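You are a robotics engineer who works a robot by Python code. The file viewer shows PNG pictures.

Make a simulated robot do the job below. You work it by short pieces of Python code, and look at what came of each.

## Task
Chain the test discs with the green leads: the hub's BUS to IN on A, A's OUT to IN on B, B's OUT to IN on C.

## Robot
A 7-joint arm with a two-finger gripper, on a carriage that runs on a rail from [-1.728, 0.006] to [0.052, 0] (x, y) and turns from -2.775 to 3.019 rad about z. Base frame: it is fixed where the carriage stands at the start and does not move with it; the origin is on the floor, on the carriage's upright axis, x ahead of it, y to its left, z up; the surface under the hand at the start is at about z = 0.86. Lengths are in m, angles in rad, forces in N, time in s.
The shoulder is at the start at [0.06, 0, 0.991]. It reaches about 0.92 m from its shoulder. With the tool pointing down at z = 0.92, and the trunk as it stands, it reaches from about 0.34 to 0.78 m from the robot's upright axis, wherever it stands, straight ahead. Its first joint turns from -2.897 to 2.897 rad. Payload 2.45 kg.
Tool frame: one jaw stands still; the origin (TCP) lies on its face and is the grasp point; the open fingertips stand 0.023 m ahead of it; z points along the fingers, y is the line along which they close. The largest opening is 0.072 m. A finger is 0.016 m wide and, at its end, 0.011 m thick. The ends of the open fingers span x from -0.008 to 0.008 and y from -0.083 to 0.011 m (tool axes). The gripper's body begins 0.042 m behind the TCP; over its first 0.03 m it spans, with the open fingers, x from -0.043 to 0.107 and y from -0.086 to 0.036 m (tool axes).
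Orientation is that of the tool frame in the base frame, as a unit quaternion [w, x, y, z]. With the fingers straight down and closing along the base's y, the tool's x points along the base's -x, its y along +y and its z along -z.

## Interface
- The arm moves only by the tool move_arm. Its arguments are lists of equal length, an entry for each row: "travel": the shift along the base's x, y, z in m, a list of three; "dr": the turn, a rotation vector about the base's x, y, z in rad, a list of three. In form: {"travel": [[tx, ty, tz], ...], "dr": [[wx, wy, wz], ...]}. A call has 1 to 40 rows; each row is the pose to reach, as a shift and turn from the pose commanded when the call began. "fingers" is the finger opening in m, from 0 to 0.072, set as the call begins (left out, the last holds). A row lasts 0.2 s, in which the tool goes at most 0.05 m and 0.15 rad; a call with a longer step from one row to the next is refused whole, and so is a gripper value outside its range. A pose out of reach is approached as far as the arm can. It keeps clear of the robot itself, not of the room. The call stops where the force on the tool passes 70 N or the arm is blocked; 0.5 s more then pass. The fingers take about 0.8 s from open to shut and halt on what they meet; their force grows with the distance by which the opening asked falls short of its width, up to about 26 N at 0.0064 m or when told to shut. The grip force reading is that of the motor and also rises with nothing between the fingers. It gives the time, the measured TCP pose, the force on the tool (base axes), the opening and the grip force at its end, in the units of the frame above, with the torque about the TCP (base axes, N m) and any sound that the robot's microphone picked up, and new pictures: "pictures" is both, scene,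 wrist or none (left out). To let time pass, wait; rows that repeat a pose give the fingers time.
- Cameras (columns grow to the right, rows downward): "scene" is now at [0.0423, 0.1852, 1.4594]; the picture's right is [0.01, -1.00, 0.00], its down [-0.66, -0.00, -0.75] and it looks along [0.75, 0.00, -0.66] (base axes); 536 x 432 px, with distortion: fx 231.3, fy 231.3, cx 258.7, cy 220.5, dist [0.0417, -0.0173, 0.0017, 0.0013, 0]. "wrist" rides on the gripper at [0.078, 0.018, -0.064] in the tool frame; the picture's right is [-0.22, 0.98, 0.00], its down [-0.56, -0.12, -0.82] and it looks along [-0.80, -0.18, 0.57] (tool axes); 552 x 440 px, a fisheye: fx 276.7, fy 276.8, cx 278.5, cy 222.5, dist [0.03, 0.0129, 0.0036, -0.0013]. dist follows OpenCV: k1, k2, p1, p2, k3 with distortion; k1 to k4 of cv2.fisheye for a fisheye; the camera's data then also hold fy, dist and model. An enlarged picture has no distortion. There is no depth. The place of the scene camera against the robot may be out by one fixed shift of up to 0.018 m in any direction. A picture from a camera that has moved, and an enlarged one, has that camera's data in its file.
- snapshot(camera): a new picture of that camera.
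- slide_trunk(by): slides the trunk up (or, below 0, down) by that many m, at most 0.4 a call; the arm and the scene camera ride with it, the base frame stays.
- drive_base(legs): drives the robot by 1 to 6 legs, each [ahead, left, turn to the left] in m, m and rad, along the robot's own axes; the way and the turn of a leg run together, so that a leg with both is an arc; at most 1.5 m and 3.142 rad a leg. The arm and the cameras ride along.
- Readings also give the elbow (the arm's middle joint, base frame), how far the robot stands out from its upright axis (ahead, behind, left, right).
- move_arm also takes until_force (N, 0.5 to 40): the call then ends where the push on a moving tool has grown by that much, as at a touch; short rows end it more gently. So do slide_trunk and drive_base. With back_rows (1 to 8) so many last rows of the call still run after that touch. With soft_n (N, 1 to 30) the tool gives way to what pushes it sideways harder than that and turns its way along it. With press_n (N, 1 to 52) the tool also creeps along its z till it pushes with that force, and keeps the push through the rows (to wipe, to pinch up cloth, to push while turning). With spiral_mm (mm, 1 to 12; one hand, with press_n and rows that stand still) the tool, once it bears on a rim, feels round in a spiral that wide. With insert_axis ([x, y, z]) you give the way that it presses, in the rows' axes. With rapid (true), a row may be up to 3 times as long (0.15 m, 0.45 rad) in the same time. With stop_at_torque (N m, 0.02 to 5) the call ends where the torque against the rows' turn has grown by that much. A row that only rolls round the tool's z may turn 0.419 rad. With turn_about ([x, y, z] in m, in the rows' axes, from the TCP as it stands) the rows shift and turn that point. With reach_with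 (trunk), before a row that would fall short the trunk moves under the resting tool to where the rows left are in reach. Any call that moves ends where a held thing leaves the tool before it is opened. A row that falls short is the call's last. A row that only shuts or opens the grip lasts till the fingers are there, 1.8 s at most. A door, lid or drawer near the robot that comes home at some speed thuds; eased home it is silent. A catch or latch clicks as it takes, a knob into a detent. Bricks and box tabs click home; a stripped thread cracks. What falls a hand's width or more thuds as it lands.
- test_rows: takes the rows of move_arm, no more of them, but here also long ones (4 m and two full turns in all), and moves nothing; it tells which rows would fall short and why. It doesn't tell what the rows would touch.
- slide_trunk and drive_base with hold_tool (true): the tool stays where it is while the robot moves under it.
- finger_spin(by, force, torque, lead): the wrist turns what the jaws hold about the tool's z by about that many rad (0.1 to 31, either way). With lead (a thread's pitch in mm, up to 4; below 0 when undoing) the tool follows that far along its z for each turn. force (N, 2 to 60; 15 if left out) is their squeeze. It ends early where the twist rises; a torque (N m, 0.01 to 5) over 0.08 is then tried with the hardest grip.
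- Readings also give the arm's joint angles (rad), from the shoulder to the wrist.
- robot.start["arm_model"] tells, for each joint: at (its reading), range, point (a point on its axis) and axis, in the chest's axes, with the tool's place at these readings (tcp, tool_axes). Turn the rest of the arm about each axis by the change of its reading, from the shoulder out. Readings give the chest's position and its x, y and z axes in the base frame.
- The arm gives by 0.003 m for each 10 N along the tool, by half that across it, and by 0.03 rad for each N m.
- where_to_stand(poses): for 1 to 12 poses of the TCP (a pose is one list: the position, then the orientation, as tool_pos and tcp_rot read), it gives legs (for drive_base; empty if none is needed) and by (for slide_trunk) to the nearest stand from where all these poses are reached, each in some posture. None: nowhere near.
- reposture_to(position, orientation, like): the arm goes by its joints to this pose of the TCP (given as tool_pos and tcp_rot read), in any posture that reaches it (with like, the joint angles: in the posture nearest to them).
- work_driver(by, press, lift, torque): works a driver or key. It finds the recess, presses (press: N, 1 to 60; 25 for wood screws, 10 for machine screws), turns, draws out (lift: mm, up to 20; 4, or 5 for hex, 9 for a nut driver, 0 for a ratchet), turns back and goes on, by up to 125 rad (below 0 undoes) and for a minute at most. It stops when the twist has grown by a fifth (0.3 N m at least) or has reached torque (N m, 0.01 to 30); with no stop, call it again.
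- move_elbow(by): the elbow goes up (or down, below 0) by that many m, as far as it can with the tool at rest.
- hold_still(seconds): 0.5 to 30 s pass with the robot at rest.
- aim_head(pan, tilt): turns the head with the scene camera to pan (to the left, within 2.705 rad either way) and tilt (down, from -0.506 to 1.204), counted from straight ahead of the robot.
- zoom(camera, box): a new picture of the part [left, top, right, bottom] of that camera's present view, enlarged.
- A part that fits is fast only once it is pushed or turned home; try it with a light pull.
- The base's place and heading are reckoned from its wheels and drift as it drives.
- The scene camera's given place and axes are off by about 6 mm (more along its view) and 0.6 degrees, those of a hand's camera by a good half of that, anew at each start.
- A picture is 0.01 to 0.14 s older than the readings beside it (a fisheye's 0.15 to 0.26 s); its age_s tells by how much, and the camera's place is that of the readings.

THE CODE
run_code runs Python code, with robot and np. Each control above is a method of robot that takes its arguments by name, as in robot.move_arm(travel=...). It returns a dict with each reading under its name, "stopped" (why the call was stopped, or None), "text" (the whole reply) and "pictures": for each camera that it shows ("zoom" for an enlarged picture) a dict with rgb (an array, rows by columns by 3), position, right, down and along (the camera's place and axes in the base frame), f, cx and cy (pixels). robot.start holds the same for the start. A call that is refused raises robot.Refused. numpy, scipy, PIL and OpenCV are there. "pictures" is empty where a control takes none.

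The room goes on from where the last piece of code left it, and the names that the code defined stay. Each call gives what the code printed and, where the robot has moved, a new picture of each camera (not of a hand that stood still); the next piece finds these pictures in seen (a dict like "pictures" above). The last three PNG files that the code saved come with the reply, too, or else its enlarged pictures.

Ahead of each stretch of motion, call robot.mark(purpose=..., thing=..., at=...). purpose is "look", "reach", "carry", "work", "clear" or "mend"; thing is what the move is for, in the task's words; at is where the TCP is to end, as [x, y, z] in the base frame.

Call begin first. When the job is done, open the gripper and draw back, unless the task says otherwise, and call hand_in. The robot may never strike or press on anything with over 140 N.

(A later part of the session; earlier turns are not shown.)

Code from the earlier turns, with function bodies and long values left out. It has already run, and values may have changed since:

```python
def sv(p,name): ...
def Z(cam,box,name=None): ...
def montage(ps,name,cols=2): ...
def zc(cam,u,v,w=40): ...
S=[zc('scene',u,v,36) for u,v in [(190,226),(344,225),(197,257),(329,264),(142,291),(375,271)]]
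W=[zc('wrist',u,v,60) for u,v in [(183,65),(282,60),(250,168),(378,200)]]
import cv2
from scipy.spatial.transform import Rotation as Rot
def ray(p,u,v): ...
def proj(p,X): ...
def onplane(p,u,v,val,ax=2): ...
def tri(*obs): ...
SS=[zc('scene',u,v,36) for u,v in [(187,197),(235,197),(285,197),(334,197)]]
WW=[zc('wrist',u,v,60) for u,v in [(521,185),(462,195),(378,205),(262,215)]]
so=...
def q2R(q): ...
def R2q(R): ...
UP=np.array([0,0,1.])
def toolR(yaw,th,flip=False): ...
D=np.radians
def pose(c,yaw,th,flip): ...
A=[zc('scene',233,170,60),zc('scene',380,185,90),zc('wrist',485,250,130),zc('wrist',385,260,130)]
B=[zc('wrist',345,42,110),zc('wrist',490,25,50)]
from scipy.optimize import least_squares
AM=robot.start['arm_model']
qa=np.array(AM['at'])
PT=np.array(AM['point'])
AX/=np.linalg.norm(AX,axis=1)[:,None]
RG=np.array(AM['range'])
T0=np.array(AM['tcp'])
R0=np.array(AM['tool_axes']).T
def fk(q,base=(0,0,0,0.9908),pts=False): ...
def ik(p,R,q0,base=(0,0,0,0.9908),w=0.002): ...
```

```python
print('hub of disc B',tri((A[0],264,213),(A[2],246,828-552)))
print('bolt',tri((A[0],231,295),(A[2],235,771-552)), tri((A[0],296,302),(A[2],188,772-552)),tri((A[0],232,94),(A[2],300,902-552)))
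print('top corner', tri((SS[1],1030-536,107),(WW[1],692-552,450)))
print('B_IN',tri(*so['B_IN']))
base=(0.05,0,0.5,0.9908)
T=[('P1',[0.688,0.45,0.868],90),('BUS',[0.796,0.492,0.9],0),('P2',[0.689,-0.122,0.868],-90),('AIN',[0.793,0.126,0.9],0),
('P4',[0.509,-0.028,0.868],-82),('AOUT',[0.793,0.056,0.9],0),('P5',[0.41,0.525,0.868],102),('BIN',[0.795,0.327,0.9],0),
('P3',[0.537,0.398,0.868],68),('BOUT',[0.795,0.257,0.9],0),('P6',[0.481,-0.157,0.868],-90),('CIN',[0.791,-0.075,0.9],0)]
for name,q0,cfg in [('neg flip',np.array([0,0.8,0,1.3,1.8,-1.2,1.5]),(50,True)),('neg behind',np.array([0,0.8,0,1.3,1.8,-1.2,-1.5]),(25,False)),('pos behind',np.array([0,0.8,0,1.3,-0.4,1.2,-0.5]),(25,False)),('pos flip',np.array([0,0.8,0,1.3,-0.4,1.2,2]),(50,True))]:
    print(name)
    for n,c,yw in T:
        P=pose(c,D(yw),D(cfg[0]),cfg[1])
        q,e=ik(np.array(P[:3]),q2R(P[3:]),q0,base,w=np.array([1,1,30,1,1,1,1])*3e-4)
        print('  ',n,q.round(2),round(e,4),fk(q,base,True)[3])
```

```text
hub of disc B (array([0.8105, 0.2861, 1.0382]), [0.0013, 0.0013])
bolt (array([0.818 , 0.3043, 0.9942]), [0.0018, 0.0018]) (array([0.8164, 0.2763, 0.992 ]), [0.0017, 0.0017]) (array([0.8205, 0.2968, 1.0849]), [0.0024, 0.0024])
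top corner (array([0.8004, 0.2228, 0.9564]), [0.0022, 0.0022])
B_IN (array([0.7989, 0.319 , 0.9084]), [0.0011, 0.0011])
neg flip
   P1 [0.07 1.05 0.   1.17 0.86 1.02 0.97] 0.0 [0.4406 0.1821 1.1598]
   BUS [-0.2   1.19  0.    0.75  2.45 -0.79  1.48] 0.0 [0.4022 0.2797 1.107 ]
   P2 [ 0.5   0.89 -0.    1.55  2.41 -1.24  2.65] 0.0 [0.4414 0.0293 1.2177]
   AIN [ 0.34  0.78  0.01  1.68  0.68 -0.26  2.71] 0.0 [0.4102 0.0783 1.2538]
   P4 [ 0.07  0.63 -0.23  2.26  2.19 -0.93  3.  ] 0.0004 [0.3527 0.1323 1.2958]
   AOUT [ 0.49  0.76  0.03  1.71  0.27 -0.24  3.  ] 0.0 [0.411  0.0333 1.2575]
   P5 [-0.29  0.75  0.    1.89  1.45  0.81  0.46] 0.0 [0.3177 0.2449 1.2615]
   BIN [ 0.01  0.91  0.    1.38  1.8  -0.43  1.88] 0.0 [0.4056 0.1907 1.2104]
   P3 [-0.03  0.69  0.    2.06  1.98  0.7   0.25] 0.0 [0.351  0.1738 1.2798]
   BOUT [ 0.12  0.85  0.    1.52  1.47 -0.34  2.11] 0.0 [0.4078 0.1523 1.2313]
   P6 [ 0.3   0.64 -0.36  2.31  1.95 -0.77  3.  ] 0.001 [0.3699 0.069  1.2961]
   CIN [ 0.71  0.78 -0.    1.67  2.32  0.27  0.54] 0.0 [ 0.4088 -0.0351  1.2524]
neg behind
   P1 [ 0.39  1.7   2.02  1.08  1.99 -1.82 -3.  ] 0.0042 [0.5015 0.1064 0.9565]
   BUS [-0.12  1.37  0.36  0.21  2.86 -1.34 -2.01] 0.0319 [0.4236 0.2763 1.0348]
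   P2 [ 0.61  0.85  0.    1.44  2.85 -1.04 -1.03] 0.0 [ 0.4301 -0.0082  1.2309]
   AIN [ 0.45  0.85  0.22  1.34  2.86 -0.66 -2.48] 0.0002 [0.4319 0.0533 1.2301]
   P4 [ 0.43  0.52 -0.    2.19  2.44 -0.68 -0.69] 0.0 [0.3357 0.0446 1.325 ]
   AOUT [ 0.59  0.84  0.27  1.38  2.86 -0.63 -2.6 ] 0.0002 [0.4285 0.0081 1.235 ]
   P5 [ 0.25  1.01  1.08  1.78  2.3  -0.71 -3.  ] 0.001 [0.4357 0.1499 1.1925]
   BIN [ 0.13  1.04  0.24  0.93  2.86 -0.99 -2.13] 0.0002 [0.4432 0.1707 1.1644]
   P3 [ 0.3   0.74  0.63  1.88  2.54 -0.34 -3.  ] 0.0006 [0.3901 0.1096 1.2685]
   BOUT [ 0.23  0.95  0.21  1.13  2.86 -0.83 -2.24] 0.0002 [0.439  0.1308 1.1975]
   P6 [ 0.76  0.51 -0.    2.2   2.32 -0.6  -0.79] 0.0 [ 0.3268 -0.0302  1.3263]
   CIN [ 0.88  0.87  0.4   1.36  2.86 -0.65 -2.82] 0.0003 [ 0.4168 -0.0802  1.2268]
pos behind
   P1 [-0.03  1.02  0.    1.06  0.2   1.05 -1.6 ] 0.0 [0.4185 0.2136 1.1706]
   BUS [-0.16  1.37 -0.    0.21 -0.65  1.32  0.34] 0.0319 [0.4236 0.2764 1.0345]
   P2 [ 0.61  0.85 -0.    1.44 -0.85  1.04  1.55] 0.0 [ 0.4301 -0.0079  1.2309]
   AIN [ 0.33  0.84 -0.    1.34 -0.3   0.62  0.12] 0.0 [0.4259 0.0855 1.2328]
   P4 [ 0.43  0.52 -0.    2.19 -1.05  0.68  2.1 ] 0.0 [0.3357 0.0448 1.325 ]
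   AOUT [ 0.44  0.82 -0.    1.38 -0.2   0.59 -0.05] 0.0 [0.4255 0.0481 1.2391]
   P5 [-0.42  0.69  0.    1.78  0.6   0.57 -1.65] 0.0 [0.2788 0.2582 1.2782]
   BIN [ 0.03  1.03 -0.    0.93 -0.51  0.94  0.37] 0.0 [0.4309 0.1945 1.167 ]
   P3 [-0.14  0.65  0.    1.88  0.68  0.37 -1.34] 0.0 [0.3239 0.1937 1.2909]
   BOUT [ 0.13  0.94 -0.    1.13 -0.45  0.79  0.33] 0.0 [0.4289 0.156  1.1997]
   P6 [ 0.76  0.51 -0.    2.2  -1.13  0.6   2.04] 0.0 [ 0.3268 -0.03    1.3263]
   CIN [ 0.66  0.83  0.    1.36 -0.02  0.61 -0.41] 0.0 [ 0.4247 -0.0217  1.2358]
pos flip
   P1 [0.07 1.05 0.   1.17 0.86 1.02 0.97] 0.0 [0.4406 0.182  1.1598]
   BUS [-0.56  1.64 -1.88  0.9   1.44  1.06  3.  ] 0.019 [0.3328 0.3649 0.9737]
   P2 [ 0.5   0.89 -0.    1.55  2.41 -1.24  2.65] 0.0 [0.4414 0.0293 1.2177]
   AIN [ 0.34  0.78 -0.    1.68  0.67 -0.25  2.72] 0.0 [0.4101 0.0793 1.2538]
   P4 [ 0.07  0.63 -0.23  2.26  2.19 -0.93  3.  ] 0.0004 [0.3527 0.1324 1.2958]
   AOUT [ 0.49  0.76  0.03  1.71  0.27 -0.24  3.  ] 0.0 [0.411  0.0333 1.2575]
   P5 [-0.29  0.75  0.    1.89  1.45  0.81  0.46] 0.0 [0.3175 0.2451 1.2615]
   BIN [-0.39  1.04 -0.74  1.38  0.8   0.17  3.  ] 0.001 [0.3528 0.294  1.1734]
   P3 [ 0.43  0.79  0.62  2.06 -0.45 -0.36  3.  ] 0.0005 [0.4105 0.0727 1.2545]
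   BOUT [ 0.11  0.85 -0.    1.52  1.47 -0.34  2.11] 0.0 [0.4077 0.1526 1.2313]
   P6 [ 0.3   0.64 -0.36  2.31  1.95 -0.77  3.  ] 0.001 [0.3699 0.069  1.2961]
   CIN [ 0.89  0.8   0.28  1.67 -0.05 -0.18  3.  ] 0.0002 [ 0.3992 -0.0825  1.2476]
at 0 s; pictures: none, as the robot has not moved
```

```python
from scipy import ndimage as ndi
SZ={'scene':(536,432),'wrist':(552,440)}
def snap(cam): return robot.snapshot(camera=cam)['pictures'][cam]
def zoom_at(cam,full,X,size):
    # enlarged picture of about `size` metres round X
    X=np.array(X,float); d=X-full['position']; dist=np.linalg.norm(d)
    if d@full['along']/dist<0.35: return None
    u,v=proj(full,X); Wd,Ht=SZ[cam]
    if not(2<u<Wd-2 and 2<v<Ht-2): return None
    h=max(size/dist*full['f']/2,20); h=min(h,Ht/2-1)
    u=np.clip(u,h,Wd-h); v=np.clip(v,h,Ht-h)
    return Z(cam,[float(u-h),float(v-h),float(u+h),float(v+h)])
def rectify(p,C,e1,e2,half,res):
    n=int(round(half/res)); g=np.arange(-n,n+1)*res
    a,b=np.meshgrid(g,g); X=C+a[...,None]*e1+b[...,None]*e2
    uv=proj(p,X.reshape(-1,3)).reshape(len(g),len(g),2).astype(np.float32)
    im=cv2.remap(p['rgb'],uv[...,0],uv[...,1],cv2.INTER_CUBIC)
    return im,(lambda xy: C+((np.asarray(xy)[...,0:1]-n)*res)*e1+((np.asarray(xy)[...,1:2]-n)*res)*e2)
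def refine_quad(g,Q,mode,rad):
    L=[];c=Q.mean(0);rs=[]
    for i in range(4):
        a,b=Q[i],Q[(i+1)%4]; t=(b-a)/np.linalg.norm(b-a); nn=np.array([t[1],-t[0]])
        if nn@((a+b)/2-c)<0: nn=-nn
        s=np.arange(-rad,rad+.01,.25); P=[]
        for f in np.linspace(.18,.82,15):
            m=a+f*(b-a); xy=m+s[:,None]*nn
            pr=ndi.map_coordinates(g,[xy[:,1],xy[:,0]],order=1)
            if mode=='edge': pr=-np.gradient(ndi.gaussian_filter1d(pr,3))
            k=pr.argmax(); base=np.median(pr) if mode!='edge' else 0
            w=np.clip(pr-(base+.5*(pr[k]-base)),0,None)+0.0; lab,_=ndi.label(w>0); w=w*(lab==lab[k])
            if w.sum()>0: P.append(m+nn*(w@s)/w.sum())
        P=np.array(P,np.float32); vx,vy,x0,y0=cv2.fitLine(P,cv2.DIST_HUBER,0,.01,.01).ravel()
        l=np.array([vy,-vx,-(vy*x0-vx*y0)],float); L.append(l); rs.append(np.std(P@l[:2]+l[2]))
    o=[]
    for i in range(4):
        h=np.cross(L[i-1],L[i]); o.append(h[:2]/h[2])
    return np.array(o),max(rs)
SW,SH=0.0138,0.0110
def find_socket(p,C,half=0.025):
    res=1e-4
    im,back=rectify(p,np.array(C,float),np.array([0,-1.,0]),np.array([0,0,-1.]),half,res)
    g=im.astype(np.float32).mean(2)
    w,h=int(SW/res/2),int(SH/res/2); t=np.full((2*h+41,2*w+41),60,np.float32)
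    cv2.rectangle(t,(20,20),(20+2*w,20+2*h),35,-1); cv2.rectangle(t,(20,20),(20+2*w,20+2*h),140,7)
    m=cv2.matchTemplate(cv2.GaussianBlur(g,(0,0),3),cv2.GaussianBlur(t,(0,0),3),cv2.TM_CCOEFF_NORMED)
    _,sc,_,loc=cv2.minMaxLoc(m); c=np.array(loc)+[w+20,h+20]
    Q=c+np.array([[-w,-h],[w,-h],[w,h],[-w,h]],float)
    try:
        for _ in range(2): Q,e=refine_quad(cv2.GaussianBlur(g,(0,0),1),Q,'ridge',14)
    except Exception: return None,0,9,im
    cv2.polylines(im,[np.round(Q).astype(np.int32)],True,(255,0,0),1)
    return proj(p,back(Q)),sc,e,im
def find_label(p,C,Rp,half=0.035):
    # Rp: columns forward, left, up of the plug; corners: rear-left, front-left, front-right, rear-right
    res=1e-4
    im,back=rectify(p,np.array(C,float),Rp[:,0],-Rp[:,1],half,res)
    f=im.astype(np.float32); gr=(f[...,1]-f[...,0])/(f[...,1]+f[...,0]+20)
    G=cv2.GaussianBlur(gr,(0,0),1.5)>0.15
    H=ndi.binary_fill_holes(G)&~G; lab,n=ndi.label(H)
    if n==0: return None,0,9,im
    ar=ndi.sum(H,lab,range(1,n+1)); k=ar.argmax()+1
    if ar.max()<4000: return None,0,9,im
    ys,xs=np.nonzero(lab==k); Q=cv2.boxPoints(cv2.minAreaRect(np.c_[xs,ys].astype(np.float32))).astype(float)
    c=Q.mean(0); Q=Q[np.argsort(np.arctan2(Q[:,1]-c[1],Q[:,0]-c[0]))]
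    for _ in range(2): Q,e=refine_quad(f[...,0],Q,'edge',12)
    cv2.polylines(im,[np.round(Q).astype(np.int32)],True,(255,0,0),1)
    return proj(p,back(Q)),ar.max(),e,im
def Rz(a): return Rot.from_rotvec([0,0,a]).as_matrix()
SOCK={'BUS':[0.810,0.492,0.9],'B_IN':[0.809,0.326,0.9],'B_OUT':[0.809,0.256,0.9],'A_IN':[0.808,0.125,0.9],'A_OUT':[0.808,0.055,0.9],'C_IN':[0.807,-0.077,0.9],'C_OUT':[0.807,-0.147,0.9]}
PLUG={'P1':([0.688,0.452,0.876],90),'P2':([0.692,-0.129,0.876],-90),'P3':([0.538,0.397,0.876],68),'P4':([0.512,-0.034,0.876],-84),'P5':([0.411,0.525,0.876],102),'P6':([0.484,-0.164,0.876],-90)}
SOCK={k:np.array(v) for k,v in SOCK.items()}
PLUG={k:(np.array(c),Rz(D(a))) for k,(c,a) in PLUG.items()}
def survey(cam,socks=None,plugs=None,name=None,verbose=True):
    full=snap(cam); out=[];ims=[]
    for k in (SOCK if socks is None else socks):
        p=zoom_at(cam,full,SOCK[k],0.06)
        if p is None: continue
        uv,sc,e,im=find_socket(p,SOCK[k])
        ok=uv is not None and sc>0.7 and e<1.0
        if ok:
            out.append((k,p,uv)); X=np.array([onplane(p,*a,SOCK[k][0],0) for a in uv]); ims.append(cv2.resize(im,(350,350),interpolation=cv2.INTER_AREA))
            if verbose: print(cam,k,round(sc,2),round(e,2),X.mean(0),'size',np.linalg.norm(X-np.roll(X,-1,0),axis=1))
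    for k in (PLUG if plugs is None else plugs):
        C,Rp=PLUG[k]; p=zoom_at(cam,full,C,0.08)
        if p is None: continue
        uv,sc,e,im=find_label(p,C,Rp)
        if uv is not None and e<1.0:
            out.append((k,p,uv)); X=np.array([onplane(p,*a,C[2]) for a in uv]); d=X[1]+X[2]-X[0]-X[3]; ims.append(cv2.resize(im,(350,350),interpolation=cv2.INTER_AREA))
            if verbose: print(cam,k,int(sc),round(e,2),X.mean(0),'yaw',round(np.degrees(np.arctan2(d[1],d[0])),1),'size',np.linalg.norm(X-np.roll(X,-1,0),axis=1))
    if name and ims: montage(ims,name,min(5,len(ims)))
    return out
s0=survey('scene',name='a1.png'); w0=survey('wrist',name='a2.png')
B=[Z('wrist',[290,0,400,100]),Z('wrist',[460,0,540,70]),Z('wrist',[235,135,335,235]),Z('wrist',[60,170,170,280])]
montage(B,'a3.png',2)
print(robot.snapshot(camera='wrist').keys())
```

```text
scene BUS 0.84 0.53 [0.81   0.486  0.9017] size [0.0138 0.0101 0.0137 0.01  ]
scene B_IN 0.86 0.45 [0.809  0.3209 0.9028] size [0.0138 0.0101 0.0137 0.0101]
scene B_OUT 0.8 0.3 [0.809  0.2508 0.9028] size [0.0135 0.0099 0.014  0.0098]
scene A_IN 0.86 0.24 [0.808  0.1201 0.9034] size [0.014  0.0102 0.0137 0.0101]
scene A_OUT 0.84 0.48 [0.808  0.0499 0.9037] size [0.0138 0.0101 0.0139 0.0101]
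scene C_IN 0.87 0.54 [ 0.807  -0.0809  0.9044] size [0.014  0.0102 0.0138 0.0101]
scene C_OUT 0.87 0.49 [ 0.807  -0.1516  0.9045] size [0.014  0.0101 0.0139 0.0102]
scene P1 10101 0.54 [0.6912 0.4494 0.876 ] yaw 89.8 size [0.0153 0.0065 0.0152 0.0068]
scene P2 9971 0.61 [ 0.6964 -0.1344  0.876 ] yaw -89.5 size [0.0153 0.0065 0.0152 0.0065]
scene P3 9597 0.3 [0.5412 0.3946 0.876 ] yaw 70.8 size [0.0152 0.0063 0.0154 0.0063]
scene P4 9553 0.51 [ 0.5155 -0.0389  0.876 ] yaw -83.4 size [0.015  0.0064 0.015  0.0064]
scene P5 9635 0.77 [0.4129 0.5231 0.876 ] yaw 102.9 size [0.0152 0.0064 0.0153 0.0064]
scene P6 9780 0.38 [ 0.4878 -0.1701  0.876 ] yaw -88.6 size [0.0153 0.0064 0.0152 0.0065]
wrist BUS 0.77 0.11 [0.81   0.4924 0.8998] size [0.0136 0.0099 0.0136 0.0099]
wrist B_IN 0.79 0.07 [0.809  0.3274 0.8994] size [0.0137 0.0099 0.0137 0.0099]
wrist B_OUT 0.8 0.08 [0.809  0.2574 0.8989] size [0.0137 0.0099 0.0137 0.0099]
wrist A_IN 0.81 0.12 [0.808  0.1266 0.8987] size [0.0138 0.0099 0.0138 0.0099]
wrist A_OUT 0.82 0.13 [0.808  0.0561 0.8983] size [0.0138 0.01   0.0138 0.0099]
wrist C_OUT 0.83 0.19 [ 0.807  -0.1463  0.8975] size [0.0139 0.01   0.0139 0.01  ]
wrist P1 10006 0.39 [0.6881 0.4529 0.876 ] yaw 90.3 size [0.0157 0.0064 0.0157 0.0065]
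wrist P2 9425 0.44 [ 0.6883 -0.1252  0.876 ] yaw -90.1 size [0.015  0.0064 0.015  0.0064]
wrist P4 8939 0.17 [ 0.5094 -0.0307  0.876 ] yaw -82.7 size [0.0149 0.0061 0.0149 0.0061]
wrist P6 9102 0.2 [ 0.4812 -0.1597  0.876 ] yaw -88.7 size [0.015  0.0061 0.015  0.0061]
dict_keys(['stopped', 'text', 'taken', 'pictures'])
at 0 s; pictures: a1.png, a2.png, a3.png
```

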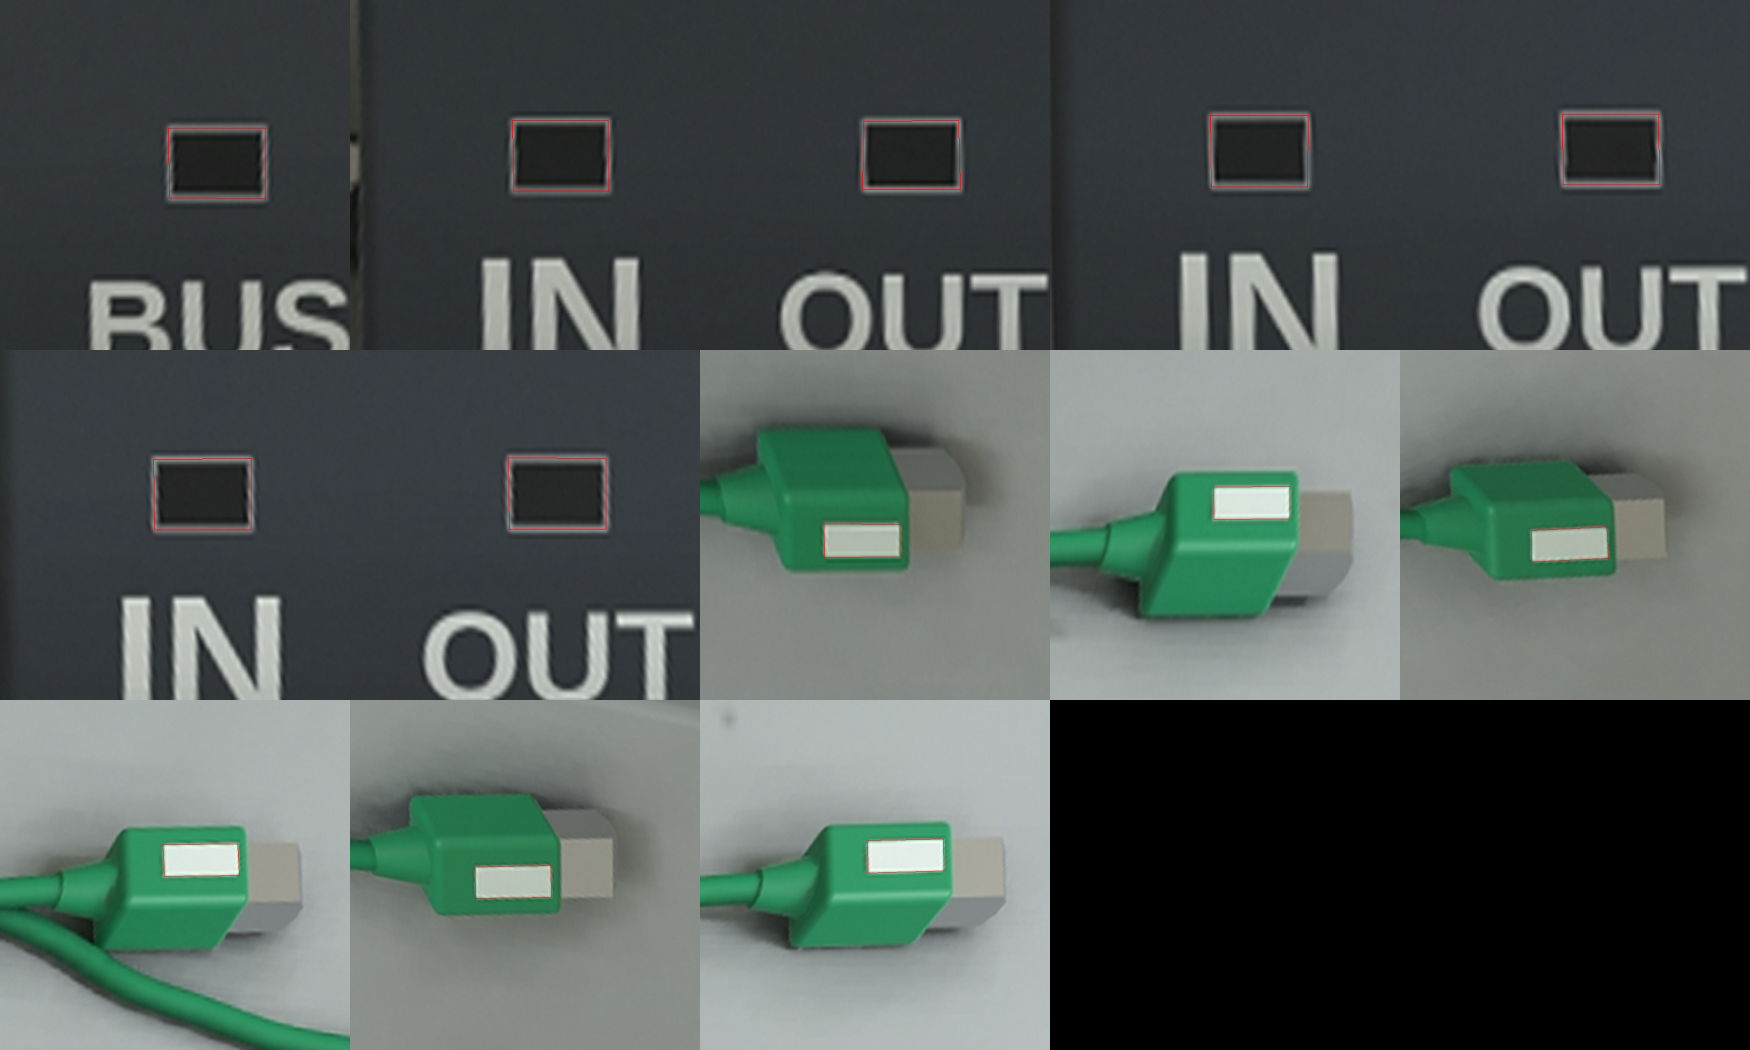

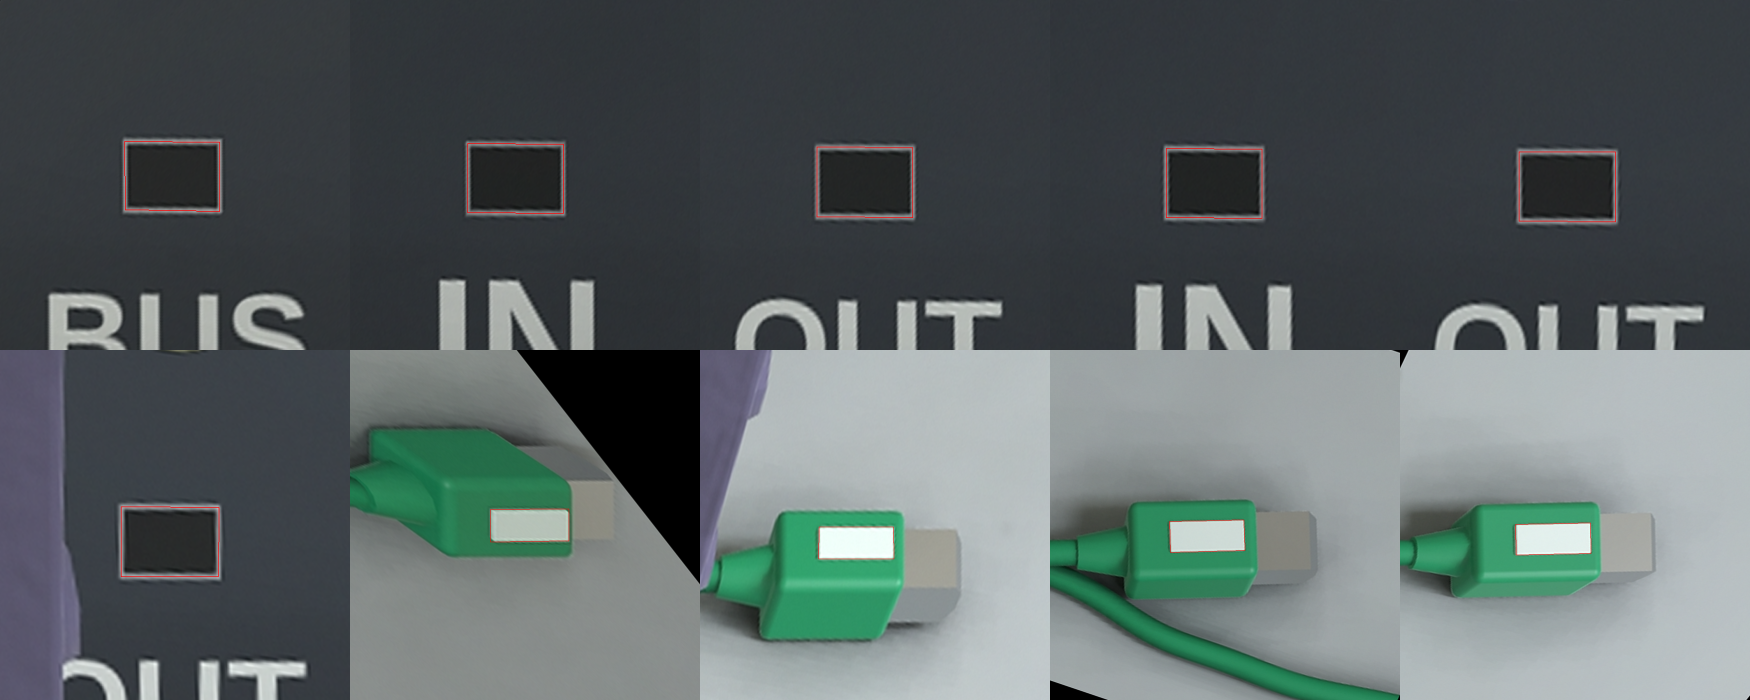

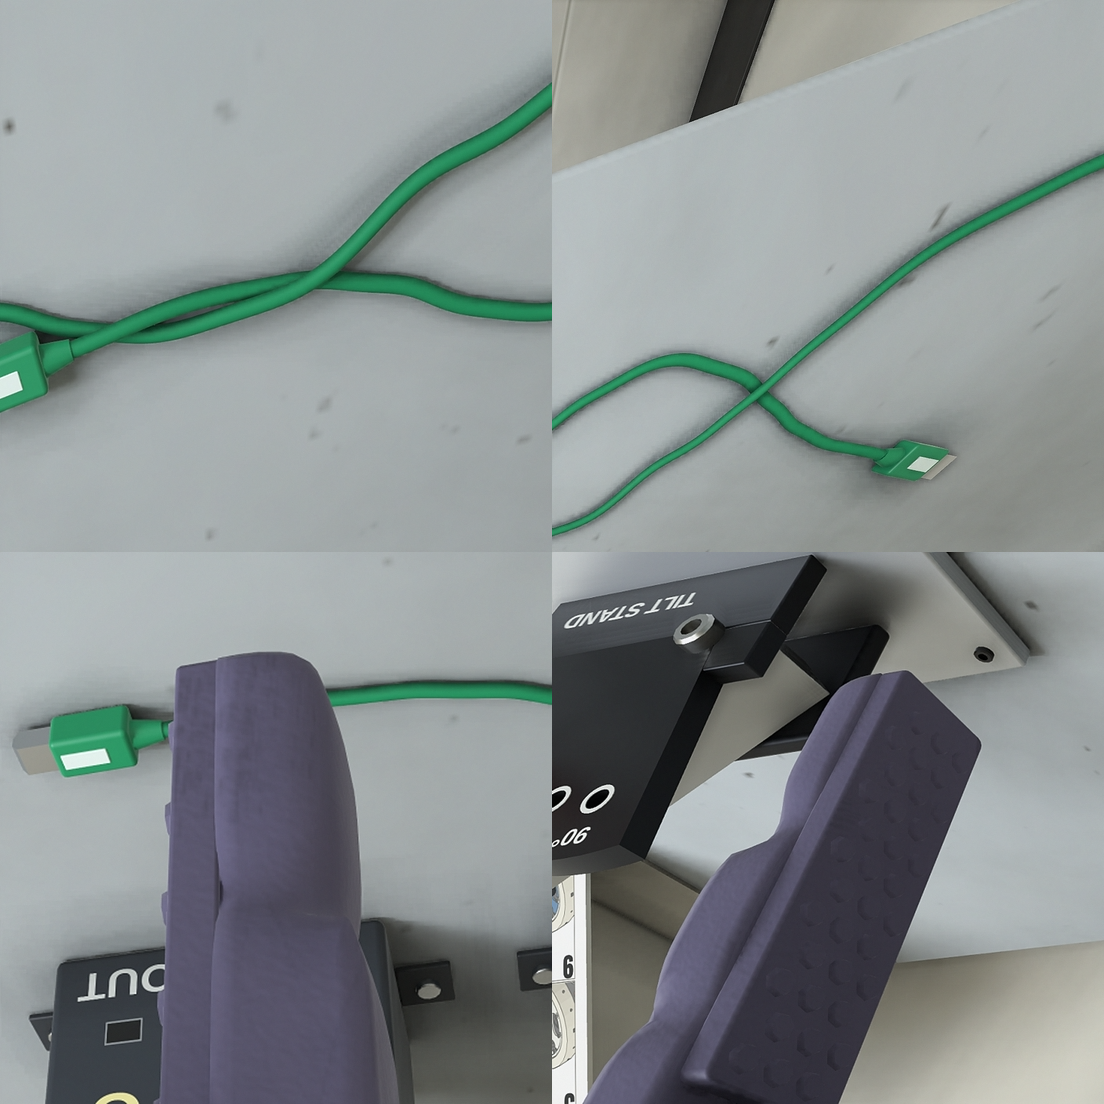

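```python
VIEWS=[dict(cam='scene',obs=s0,epoch=0,r=robot.start),dict(cam='wrist',obs=w0,epoch=0,r=robot.start)]
robot.mark(purpose='reach',thing='left plug of the far green lead',at=[0.46,0.197,1.153])
r=robot.drive_base(legs=[[0.051,0,0],[0,0,0.5]])
print(r['text'])
```

```text
time_s: 2.5
tool_pos: [0.4584, 0.1981, 1.1537]
tcp_rot: [0.0, -0.249, 0.969, 0.0]
ft_force: [-0.1, 0.7, 0.1]
torque: [-0.01, -0.01, -0.01]
opening: 0.0719
finger_force: 0.0
joint angles: [0.152, 0.087, 0.101, 1.778, -0.452, 1.518, -0.49]
elbow: [0.1674, 0.0592, 1.3927]
trunk travel left (down, up): [-0.474, 0.116]
robot x, y, heading: [0.0486, -0.0016, 0.505]
stands out: [0.514, 1.796, 1.071, 0.219]
chest position: [0.0488, 0.0006, 0.9916]
chest axes: [[0.8759, 0.4825, 0.0], [-0.4825, 0.8759, 0.0], [0.0, 0.0, 1.0]]
head pan, tilt: [0.005, 0.716]
at 2 s; pictures: scene, wrist
```

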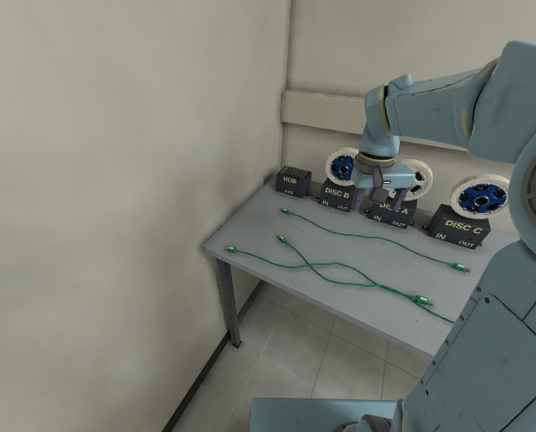

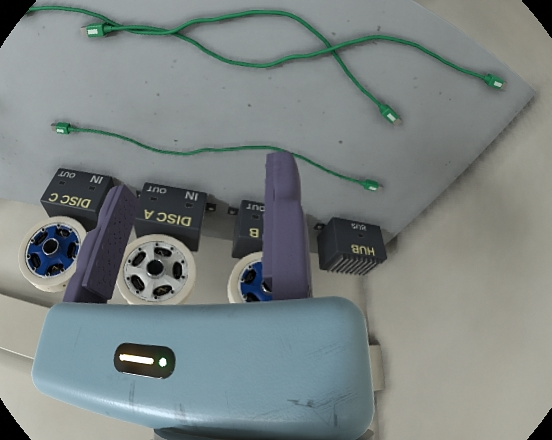

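```python
s1=survey('scene',verbose=False); w1=survey('wrist',name='a2.png')
VIEWS+=[dict(cam='scene',obs=s1,epoch=1,r=r),dict(cam='wrist',obs=w1,epoch=1,r=r)]
def camR(p):
    M=np.stack([p['right'],p['down'],p['along']],1); U,_,Vt=np.linalg.svd(M); return U@Vt
def rv(v): return Rot.from_rotvec(v).as_matrix()
LC=np.array([[-1,1,0],[1,1,0],[1,-1,0],[-1,-1,0]])*0.5
SC=np.array([[0,1,1],[0,-1,1],[0,-1,-1],[0,1,-1]])*0.5
CAL={'wrist':np.zeros(6),'scene':np.zeros(6)}
def BA(verbose=True,sp=0.0003,sr=0.001):
    global ROWYAW,LS
    P={};S_={}
    def add(k,v,s): P[k]=np.atleast_1d(np.array(v,float)); S_[k]=np.ones(len(P[k]))*s
    add('wrist',np.zeros(6),np.array([.004,.004,.005,.006,.006,.006])); add('scene',np.zeros(6),np.array([.012,.012,.015,.011,.011,.011]))
    add('ep',np.zeros(3),np.array([.002,.002,.01])); add('row',[0.808,0,0.9],1); add('ss',[0.0138,0.01],1); add('ls',[0.015,0.0062],1); add('pz',0.876,1)
    keys=sorted({k for V in VIEWS for k,_,_ in V['obs']})
    for k in keys:
        if k in SOCK: add(k,[0,SOCK[k][1],0],np.array([.0002,1,.0001]))
        else: C,Rp=PLUG[k]; add(k,[C[0],C[1],0,np.arctan2(Rp[1,0],Rp[0,0])],np.array([1,1,.00015,10]))
    for i,V in enumerate(VIEWS): add(i,np.zeros(6),np.array([sp]*3+[sr]*3))
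    ks=list(P); ix=np.cumsum([0]+[len(P[k]) for k in ks]); x0=np.concatenate([P[k] for k in ks]); sg=np.concatenate([S_[k] for k in ks])
    un=lambda x:{k:x[ix[j]:ix[j+1]] for j,k in enumerate(ks)}
    def pts(Q,k):
        if k in SOCK: return np.array([Q['row'][0],0,Q['row'][2]])+(Q[k]+SC*[0,Q['ss'][0],Q['ss'][1]])@Rz(Q['row'][1]).T
        return np.array([Q[k][0],Q[k][1],Q['pz'][0]+Q[k][2]])+(LC*[Q['ls'][0],Q['ls'][1],0])@Rz(Q[k][3]).T
    pre=[]
    for V in VIEWS:
        o=[]
        for k,p,uv in V['obs']:
            d=np.c_[(uv[:,0]-p['cx'])/p['f'],(uv[:,1]-p['cy'])/p['f'],np.ones(4)]; o.append((k,d/np.linalg.norm(d,axis=1)[:,None]))
        pre.append((np.array(V['obs'][0][1]['position']),camR(V['obs'][0][1]),o) if o else None)
    def res(x,rep=False):
        Q=un(x); out=[(x-x0)/sg]; PP={k:pts(Q,k) for k in keys}
        for i,V in enumerate(VIEWS):
            if pre[i] is None: continue
            t,R,o=pre[i]; c=Q[V['cam']]+Q[i]; t=t+R@c[:3]; R=R@rv(c[3:])
            if V['epoch']==0: E=Rz(Q['ep'][2]); t=E@t+[Q['ep'][0],Q['ep'][1],0]; R=E@R
            ee=[]
            for k,d in o:
                X=(PP[k]-t)@R; n=np.linalg.norm(X,axis=1)[:,None]; e=X/n-d; m=e.mean(0); dist=n.mean()
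                out+=[m/np.hypot(0.00015,0.00006/dist),((e-m)/np.hypot(0.0003,0.00015/dist)).ravel()]; ee.append((k,round(float(np.linalg.norm(m)*dist*1000),2)))
            if rep: print(i,V['cam'],(Q[i]*1000).round(1),ee)
        return np.concatenate(out)
    s=least_squares(res,x0,x_scale=np.minimum(sg,0.01)); Q=un(s.x); E=un(np.sqrt(np.diag(np.linalg.inv(s.jac.T@s.jac))))
    if verbose: res(s.x,True)
    for k in ('wrist','scene','ep','row','ss','ls','pz'): print(k,Q[k],'+-',E[k])
    CAL['wrist']=Q['wrist']; CAL['scene']=Q['scene']; ROWYAW=Q['row'][1]; LS=Q['ls']
    for k in keys:
        if k in SOCK: SOCK[k]=pts(Q,k).mean(0)
        else: PLUG[k]=(pts(Q,k).mean(0),Rz(Q[k][3]))
        if verbose: print(k,pts(Q,k).mean(0),E[k], '' if k in SOCK else np.degrees(Q[k][3]).round(1))
    return Q
Q=BA()
```

```text
wrist BUS 0.76 0.39 [0.81   0.4906 0.9027] size [0.0136 0.0098 0.0136 0.0098]
wrist B_OUT 0.79 0.15 [0.809  0.2567 0.9005] size [0.0137 0.0099 0.0137 0.0098]
wrist A_IN 0.8 0.1 [0.808  0.1264 0.8996] size [0.0138 0.0099 0.0138 0.0099]
wrist A_OUT 0.8 0.1 [0.808  0.0559 0.8988] size [0.0138 0.0099 0.0138 0.0099]
wrist C_IN 0.81 0.08 [ 0.807  -0.0753  0.8979] size [0.0139 0.0099 0.0139 0.0099]
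wrist C_OUT 0.81 0.06 [ 0.807  -0.1465  0.897 ] size [0.0139 0.0099 0.0139 0.0099]
wrist P1 9659 0.27 [0.6912 0.4549 0.876 ] yaw 89.7 size [0.0154 0.0064 0.0154 0.0064]
wrist P2 9464 0.45 [ 0.6883 -0.1224  0.876 ] yaw -90.4 size [0.0147 0.0063 0.0147 0.0064]
wrist P3 9080 0.1 [0.5406 0.3998 0.876 ] yaw 70.1 size [0.0154 0.0061 0.0154 0.006 ]
wrist P4 8903 0.11 [ 0.5105 -0.0278  0.876 ] yaw -82.8 size [0.0144 0.0061 0.0144 0.0061]
wrist P5 9243 0.11 [0.414  0.5276 0.876 ] yaw 102.3 size [0.0154 0.0061 0.0155 0.0061]
wrist P6 9047 0.31 [ 0.4819 -0.1555  0.876 ] yaw -89.0 size [0.0147 0.006  0.0148 0.006 ]
0 scene [-0.   0.4 -0.9 -0.8  0.8  0.1] [('BUS', 0.15), ('B_IN', 0.03), ('B_OUT', 0.06), ('A_IN', 0.18), ('A_OUT', 0.03), ('C_IN', 0.08), ('C_OUT', 0.12), ('P1', 0.05), ('P2', 0.08), ('P3', 0.05), ('P4', 0.12), ('P5', 0.06), ('P6', 0.16)]
1 wrist [ 0.2  0.1  1.1 -0.9 -0.7  1.5] [('BUS', 0.07), ('B_IN', 0.03), ('B_OUT', 0.02), ('A_IN', 0.03), ('A_OUT', 0.03), ('C_OUT', 0.05), ('P1', 0.03), ('P2', 0.05), ('P4', 0.09), ('P6', 0.05)]
2 scene [ 0.  -0.4  0.9  0.8 -0.9 -0. ] [('BUS', 0.29), ('B_IN', 0.06), ('B_OUT', 0.1), ('A_IN', 0.02), ('A_OUT', 0.1), ('C_IN', 0.03), ('C_OUT', 0.08), ('P1', 0.21), ('P2', 0.11), ('P3', 0.12), ('P4', 0.19), ('P5', 0.12)]
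3 wrist [-0.2 -0.1 -1.1  1.   0.7 -1.5] [('BUS', 0.1), ('B_OUT', 0.02), ('A_IN', 0.06), ('A_OUT', 0.04), ('C_IN', 0.02), ('C_OUT', 0.01), ('P1', 0.07), ('P2', 0.03), ('P3', 0.06), ('P4', 0.02), ('P5', 0.03), ('P6', 0.05)]
wrist [-0.0001  0.0003 -0.0028  0.0046 -0.0003 -0.0008] +- [0.003  0.0038 0.005  0.0013 0.0041 0.003 ]
scene [ 0.0005  0.0061  0.0073  0.0033 -0.005   0.0071] +- [0.0036 0.0036 0.0051 0.0012 0.0039 0.0034]
ep [-0.0001  0.0008  0.001 ] +- [0.0014 0.0019 0.001 ]
row [ 0.7957 -0.0107  0.905 ] +- [0.0108 0.0051 0.0073]
ss [0.0135 0.0098] +- [0.0002 0.0002]
ls [0.0149 0.0062] +- [0.0003 0.0001]
pz [0.8802] +- [0.0077]
A_IN [0.797  0.1257 0.905 ] [0.0001 0.0041 0.0001] 
A_OUT [0.7963 0.0565 0.905 ] [0.0001 0.0043 0.0001] 
BUS [0.8009 0.4862 0.905 ] [0.0002 0.0071 0.0001] 
B_IN [0.7992 0.3233 0.905 ] [0.0001 0.0052 0.0001] 
B_OUT [0.7984 0.2541 0.905 ] [0.0001 0.0046 0.0001] 
C_IN [ 0.7949 -0.0719  0.905 ] [0.0002 0.0053 0.0001] 
C_OUT [ 0.7942 -0.1411  0.905 ] [0.0002 0.0061 0.0001] 
P1 [0.6824 0.4498 0.8802] [0.0091 0.0064 0.0001 0.0114] 90.3
P2 [ 0.6822 -0.122   0.8801] [0.009  0.0056 0.0001 0.0111] -89.9
P3 [0.5341 0.3956 0.8802] [0.0068 0.0054 0.0001 0.0108] 70.5
P4 [ 0.5056 -0.0287  0.8803] [0.0063 0.0042 0.0001 0.0091] -82.7
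P5 [0.4086 0.5223 0.8801] [0.0053 0.0071 0.0001 0.0112] 102.7
P6 [ 0.4776 -0.1563  0.8802] [0.0061 0.0057 0.0001 0.0098] -88.8
at 2 s; pictures: a2.png
```

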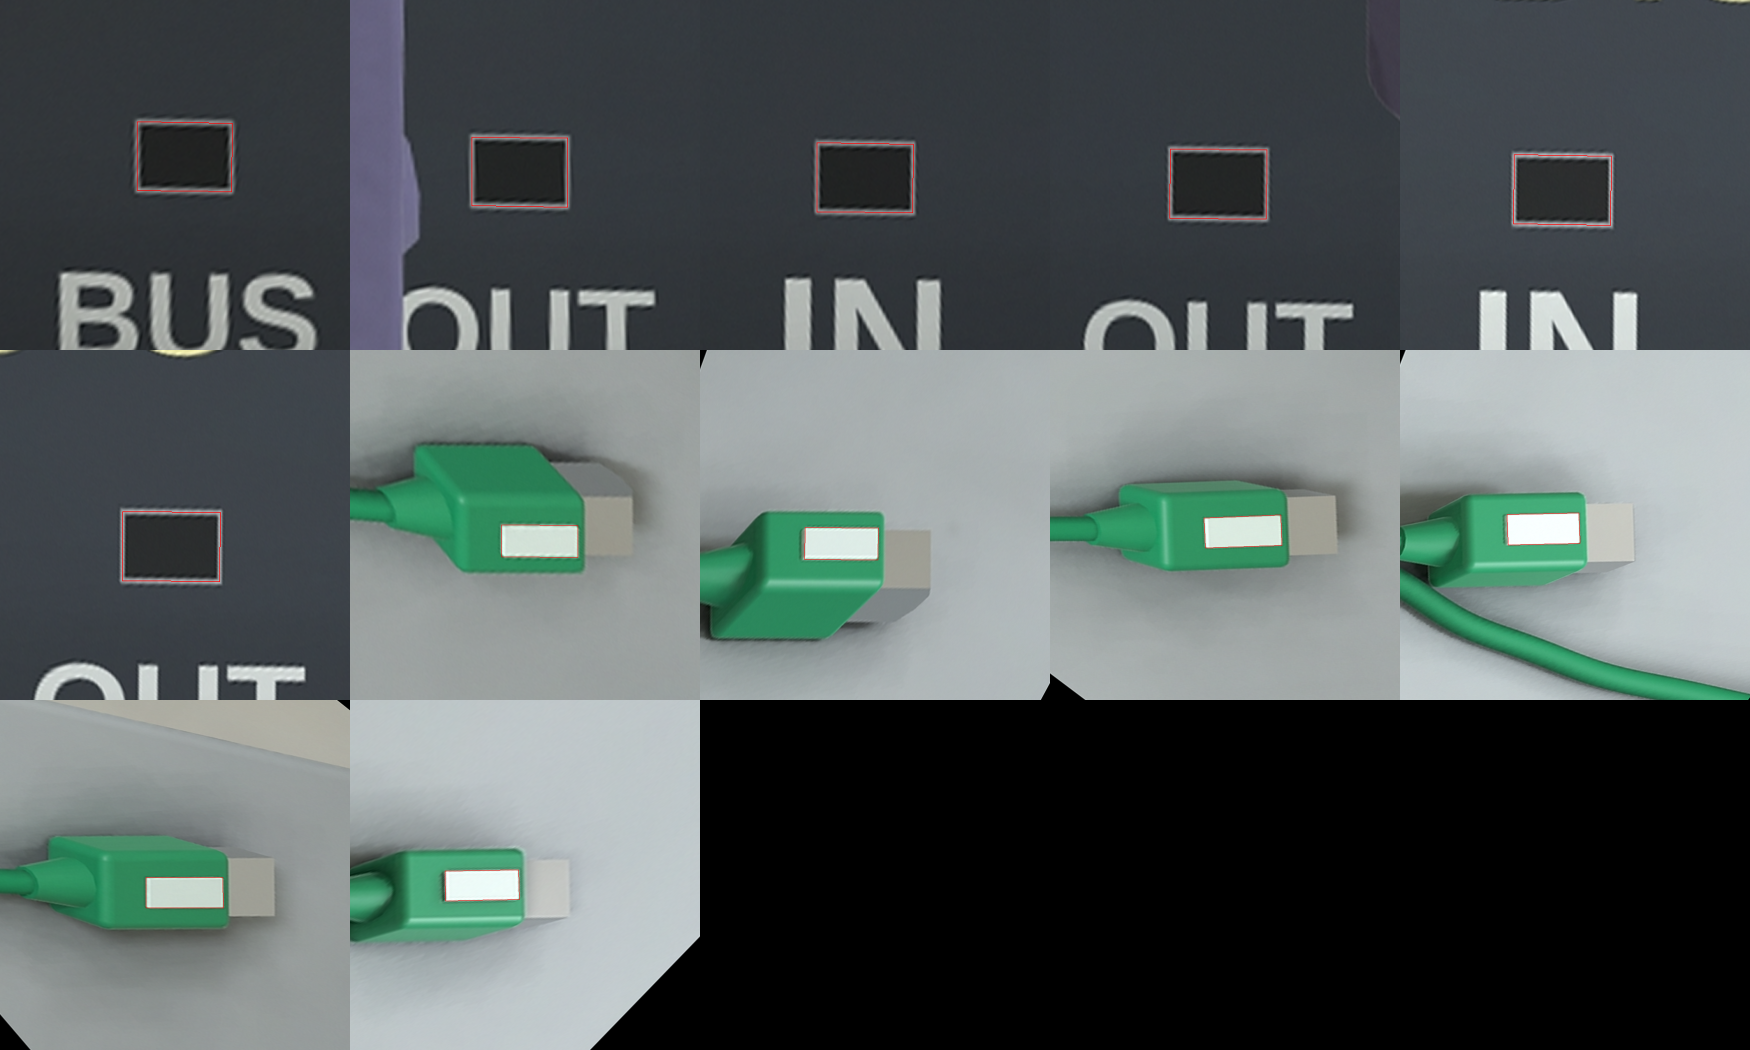

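```python
from scipy.interpolate import CubicSpline, PchipInterpolator
from scipy.spatial.transform import Slerp
Q=BA(False,0.001,0.002)
print('finger corners in zooms', proj(B[2],np.array(robot.start['tool_pos'])+np.array([[0.008,0,0.023],[0.008,0.011,0.023]])@q2R(robot.start['tcp_rot']).T),
  proj(B[3],np.array(robot.start['tool_pos'])+np.array([[0.008,-0.072,0.023],[-0.008,-0.072,0.023]])@q2R(robot.start['tcp_rot']).T))
CMD=[np.array(r['tool_pos']),q2R(r['tcp_rot'])]; LAST=r
def plan(ways,v=0.04,w=0.13,nmin=3,ease=True):
    # smooth rows through the waypoints [(p,R),...] from the commanded pose
    Ps=np.array([CMD[0]]+[np.array(a,float) for a,_ in ways]); Rs=Rot.from_matrix([CMD[1]]+[b for _,b in ways])
    seg=np.maximum(np.linalg.norm(np.diff(Ps,axis=0),axis=1)/v,(Rs[1:]*Rs[:-1].inv()).magnitude()/w)+1e-6
    t=np.r_[0,np.cumsum(seg)]; sp=PchipInterpolator(t,Ps); sl=Slerp(t,Rs)
    n=max(nmin,int(np.ceil(t[-1]))+(1 if ease else 0))
    while True:
        wt=np.ones(n)
        if ease and n>2: wt[0]=0.6; wt[-1]=0.45
        s=np.minimum(np.cumsum(wt)/wt.sum()*t[-1],t[-1]); P=sp(s); R=sl(s)
        dp=np.linalg.norm(np.diff(np.r_[Ps[:1],P],axis=0),axis=1).max(); RR=Rot.concatenate([Rs[:1],R]); da=(RR[1:]*RR[:-1].inv()).magnitude().max()
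        if dp<0.049 and da<0.148: break
        n+=1
    return dict(travel=(P-CMD[0]).tolist(),dr=(R*Rs[0].inv()).as_rotvec().tolist())
def brief(r):
    print({k:r.get(k) for k in ('stopped','time_s','tool_pos','tcp_rot','ft_force','torque','opening','finger_force','joint angles')})
    known=('time_s','tool_pos','tcp_rot','ft_force','torque','opening','finger_force','joint angles','elbow','trunk travel','robot x','stands out','chest','head pan')
    for l in r['text'].split('\n'):
        if not l.startswith(known): print('  >',l)
def go(ways,v=0.04,w=0.13,nmin=3,ease=True,**kw):
    global LAST
    rows=plan(ways,v,w,nmin,ease); r=robot.move_arm(**rows,**kw); LAST=r
    if r['stopped']: CMD[:]=[np.array(r['tool_pos']),q2R(r['tcp_rot'])]
    else: CMD[:]=[np.array(ways[-1][0],float),ways[-1][1]]
    brief(r); print('  cmd',CMD[0],'read-cmd mm',((r['tool_pos']-CMD[0])*1000).round(1),'mrad',(Rot.from_matrix(q2R(r['tcp_rot'])@CMD[1].T).as_rotvec()*1000).round(1))
    return r
def test(ways,**kw):
    rows=plan(ways,**kw); t=robot.test_rows(**rows); print(len(rows['travel']),'rows:',t['text']); return t
def yawof(R): return np.arctan2(R[1,0],R[0,0])
PH,PW,PF=0.016,0.016,0.010   # label above table, body width, label centre to body front
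def grasp_pose(C,Rp,th,flip,back,gap=0.0015,clear=0.002):
    R=toolR(yawof(Rp),th,flip); d=Rz(yawof(Rp))[:,0]
    p=C+d*(PF-back)+UP*(-PH+clear+0.023*np.cos(th)+0.008*np.sin(th))+R[:,1]*(PW/2+gap)
    return p,R
g,Rg=grasp_pose(*PLUG['P1'],D(50),True,0.025)
pre=g+UP*0.045-Rz(yawof(PLUG['P1'][1]))[:,0]*0.015
print(g,pre); test([(pre,Rg)])
```

```text
wrist [-0.0006  0.0005 -0.0013  0.0036  0.0002 -0.001 ] +- [0.0031 0.0038 0.005  0.0018 0.0042 0.0031]
scene [-0.0003  0.0061  0.0069  0.0038 -0.0044  0.0065] +- [0.0038 0.0037 0.0055 0.0018 0.0041 0.0036]
ep [-0.0003  0.0003  0.0005] +- [0.0015 0.0019 0.0019]
row [ 0.7993 -0.0105  0.9032] +- [0.011  0.0052 0.0076]
ss [0.0136 0.0098] +- [0.0002 0.0002]
ls [0.015  0.0062] +- [0.0003 0.0001]
pz [0.8781] +- [0.0079]
finger corners in zooms [[199.1682  85.722 ]
 [342.9794  59.9768]] [[378.293  101.5944]
 [455.8302 179.7498]]
[0.695 0.436 0.885] [0.6951 0.421  0.93  ]
18 rows: every row is in reach
at 2 s; pictures: scene, wrist
```

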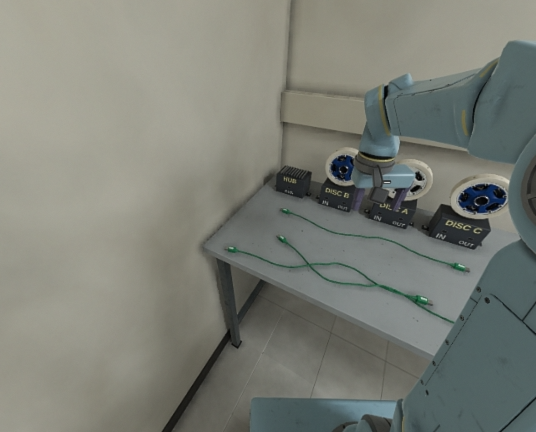

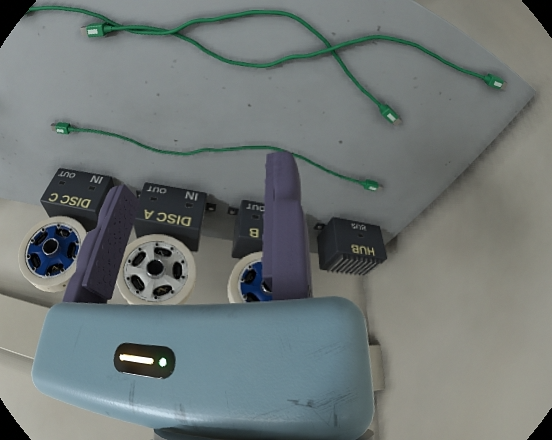

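```python
robot.mark(purpose='reach',thing='left plug of the far green lead',at=g.tolist())
r=go([(pre,Rg)],fingers=0.034)
def record(cam='wrist',name=None,**kw):
    o=survey(cam,name=name,**kw)
    if o: VIEWS.append(dict(cam=cam,obs=o,epoch=1,r=LAST,cmd=[CMD[0].copy(),CMD[1].copy()]))
    return o
o=record(name='a1.png')
Q=BA(True,0.001,0.002)
```

```text
{'stopped': None, 'time_s': 6.5, 'tool_pos': [0.6942, 0.4231, 0.9304], 'tcp_rot': [-0.301, 0.638, 0.645, 0.296], 'ft_force': [0.1, -0.6, 0.1], 'torque': [-0.03, -0.02, -0.03], 'opening': 0.0339, 'finger_force': 0.0, 'joint angles': [0.061, 0.96, -0.075, 1.194, 0.834, 1.129, 0.974]}
  > joints allow a turn about the tool's z of: [2.269, -5.061]
  cmd [0.6951 0.421  0.93  ] read-cmd mm [-0.9  2.1  0.4] mrad [-1.6  2.2  5.9]
wrist BUS 0.89 0.18 [0.8044 0.5025 0.8874] size [0.0145 0.0106 0.0145 0.0106]
wrist B_IN 0.84 0.02 [0.8027 0.3266 0.8888] size [0.0147 0.0106 0.0147 0.0106]
wrist P5 10158 0.23 [0.4111 0.5291 0.8781] yaw 102.4 size [0.015  0.0069 0.015  0.0069]
0 scene [ 0.4  0.9 -1.3 -0.2  0.3  0.1] [('BUS', 0.13), ('B_IN', 0.06), ('B_OUT', 0.1), ('A_IN', 0.15), ('A_OUT', 0.04), ('C_IN', 0.02), ('C_OUT', 0.05), ('P1', 0.04), ('P2', 0.06), ('P3', 0.0), ('P4', 0.04), ('P5', 0.06), ('P6', 0.09)]
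1 wrist [ 0.2 -0.   1.4 -0.7 -0.1  1. ] [('BUS', 0.03), ('B_IN', 0.01), ('B_OUT', 0.0), ('A_IN', 0.02), ('A_OUT', 0.03), ('C_OUT', 0.02), ('P1', 0.02), ('P2', 0.03), ('P4', 0.06), ('P6', 0.03)]
2 scene [-0.5 -0.8  1.3  0.3 -0.5 -0. ] [('BUS', 0.11), ('B_IN', 0.04), ('B_OUT', 0.14), ('A_IN', 0.06), ('A_OUT', 0.09), ('C_IN', 0.04), ('C_OUT', 0.04), ('P1', 0.11), ('P2', 0.06), ('P3', 0.06), ('P4', 0.04), ('P5', 0.02)]
3 wrist [-0.  -0.3 -0.9  1.1  1.1 -2.1] [('BUS', 0.03), ('B_OUT', 0.02), ('A_IN', 0.05), ('A_OUT', 0.03), ('C_IN', 0.0), ('C_OUT', 0.01), ('P1', 0.02), ('P2', 0.01), ('P3', 0.03), ('P4', 0.04), ('P5', 0.03), ('P6', 0.04)]
4 wrist [ 0.1  0.4 -0.6  0.  -0.5  0.6] [('BUS', 0.01), ('B_IN', 0.0), ('P5', 0.01)]
wrist [ 0.0043 -0.0001 -0.0033  0.0039  0.0044 -0.0039] +- [0.0016 0.0023 0.0032 0.0014 0.002  0.0021]
scene [-0.0057  0.0075  0.0009  0.0036 -0.0087  0.0028] +- [0.0021 0.0022 0.0039 0.0017 0.0024 0.0023]
ep [-0.0014 -0.002   0.0008] +- [0.0012 0.0013 0.0018]
row [ 0.8017 -0.0045  0.9   ] +- [0.0017 0.0028 0.0037]
ss [0.0138 0.0099] +- [0.0001 0.0001]
ls [0.0152 0.0063] +- [0.0001 0.0001]
pz [0.8747] +- [0.0038]
A_IN [0.8023 0.1318 0.9   ] [0.0001 0.0019 0.0001] 
A_OUT [0.802  0.0616 0.9   ] [0.0001 0.002  0.0001] 
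BUS [0.8039 0.498  0.9   ] [0.0002 0.0022 0.0001] 
B_IN [0.8032 0.3325 0.9   ] [0.0001 0.002  0.0001] 
B_OUT [0.8029 0.2623 0.9   ] [0.0001 0.0019 0.0001] 
C_IN [ 0.8014 -0.0689  0.9   ] [0.0002 0.0021 0.0001] 
C_OUT [ 0.801  -0.1392  0.9   ] [0.0002 0.0022 0.0001] 
P1 [0.6839 0.4604 0.8747] [0.0014 0.0021 0.0001 0.0105] 90.6
P2 [ 0.6872 -0.1205  0.8747] [0.0018 0.0021 0.0001 0.0102] -89.5
P3 [0.5335 0.4044 0.8747] [0.0013 0.0019 0.0001 0.0099] 70.8
P4 [ 0.5072 -0.0268  0.8748] [0.0015 0.0019 0.0001 0.0079] -82.3
P5 [0.4052 0.5322 0.8746] [0.0014 0.0022 0.0001 0.0089] 102.9
P6 [ 0.4796 -0.1565  0.8747] [0.0017 0.0021 0.0001 0.0087] -88.4
at 6 s; pictures: scene, wrist, a1.png
```

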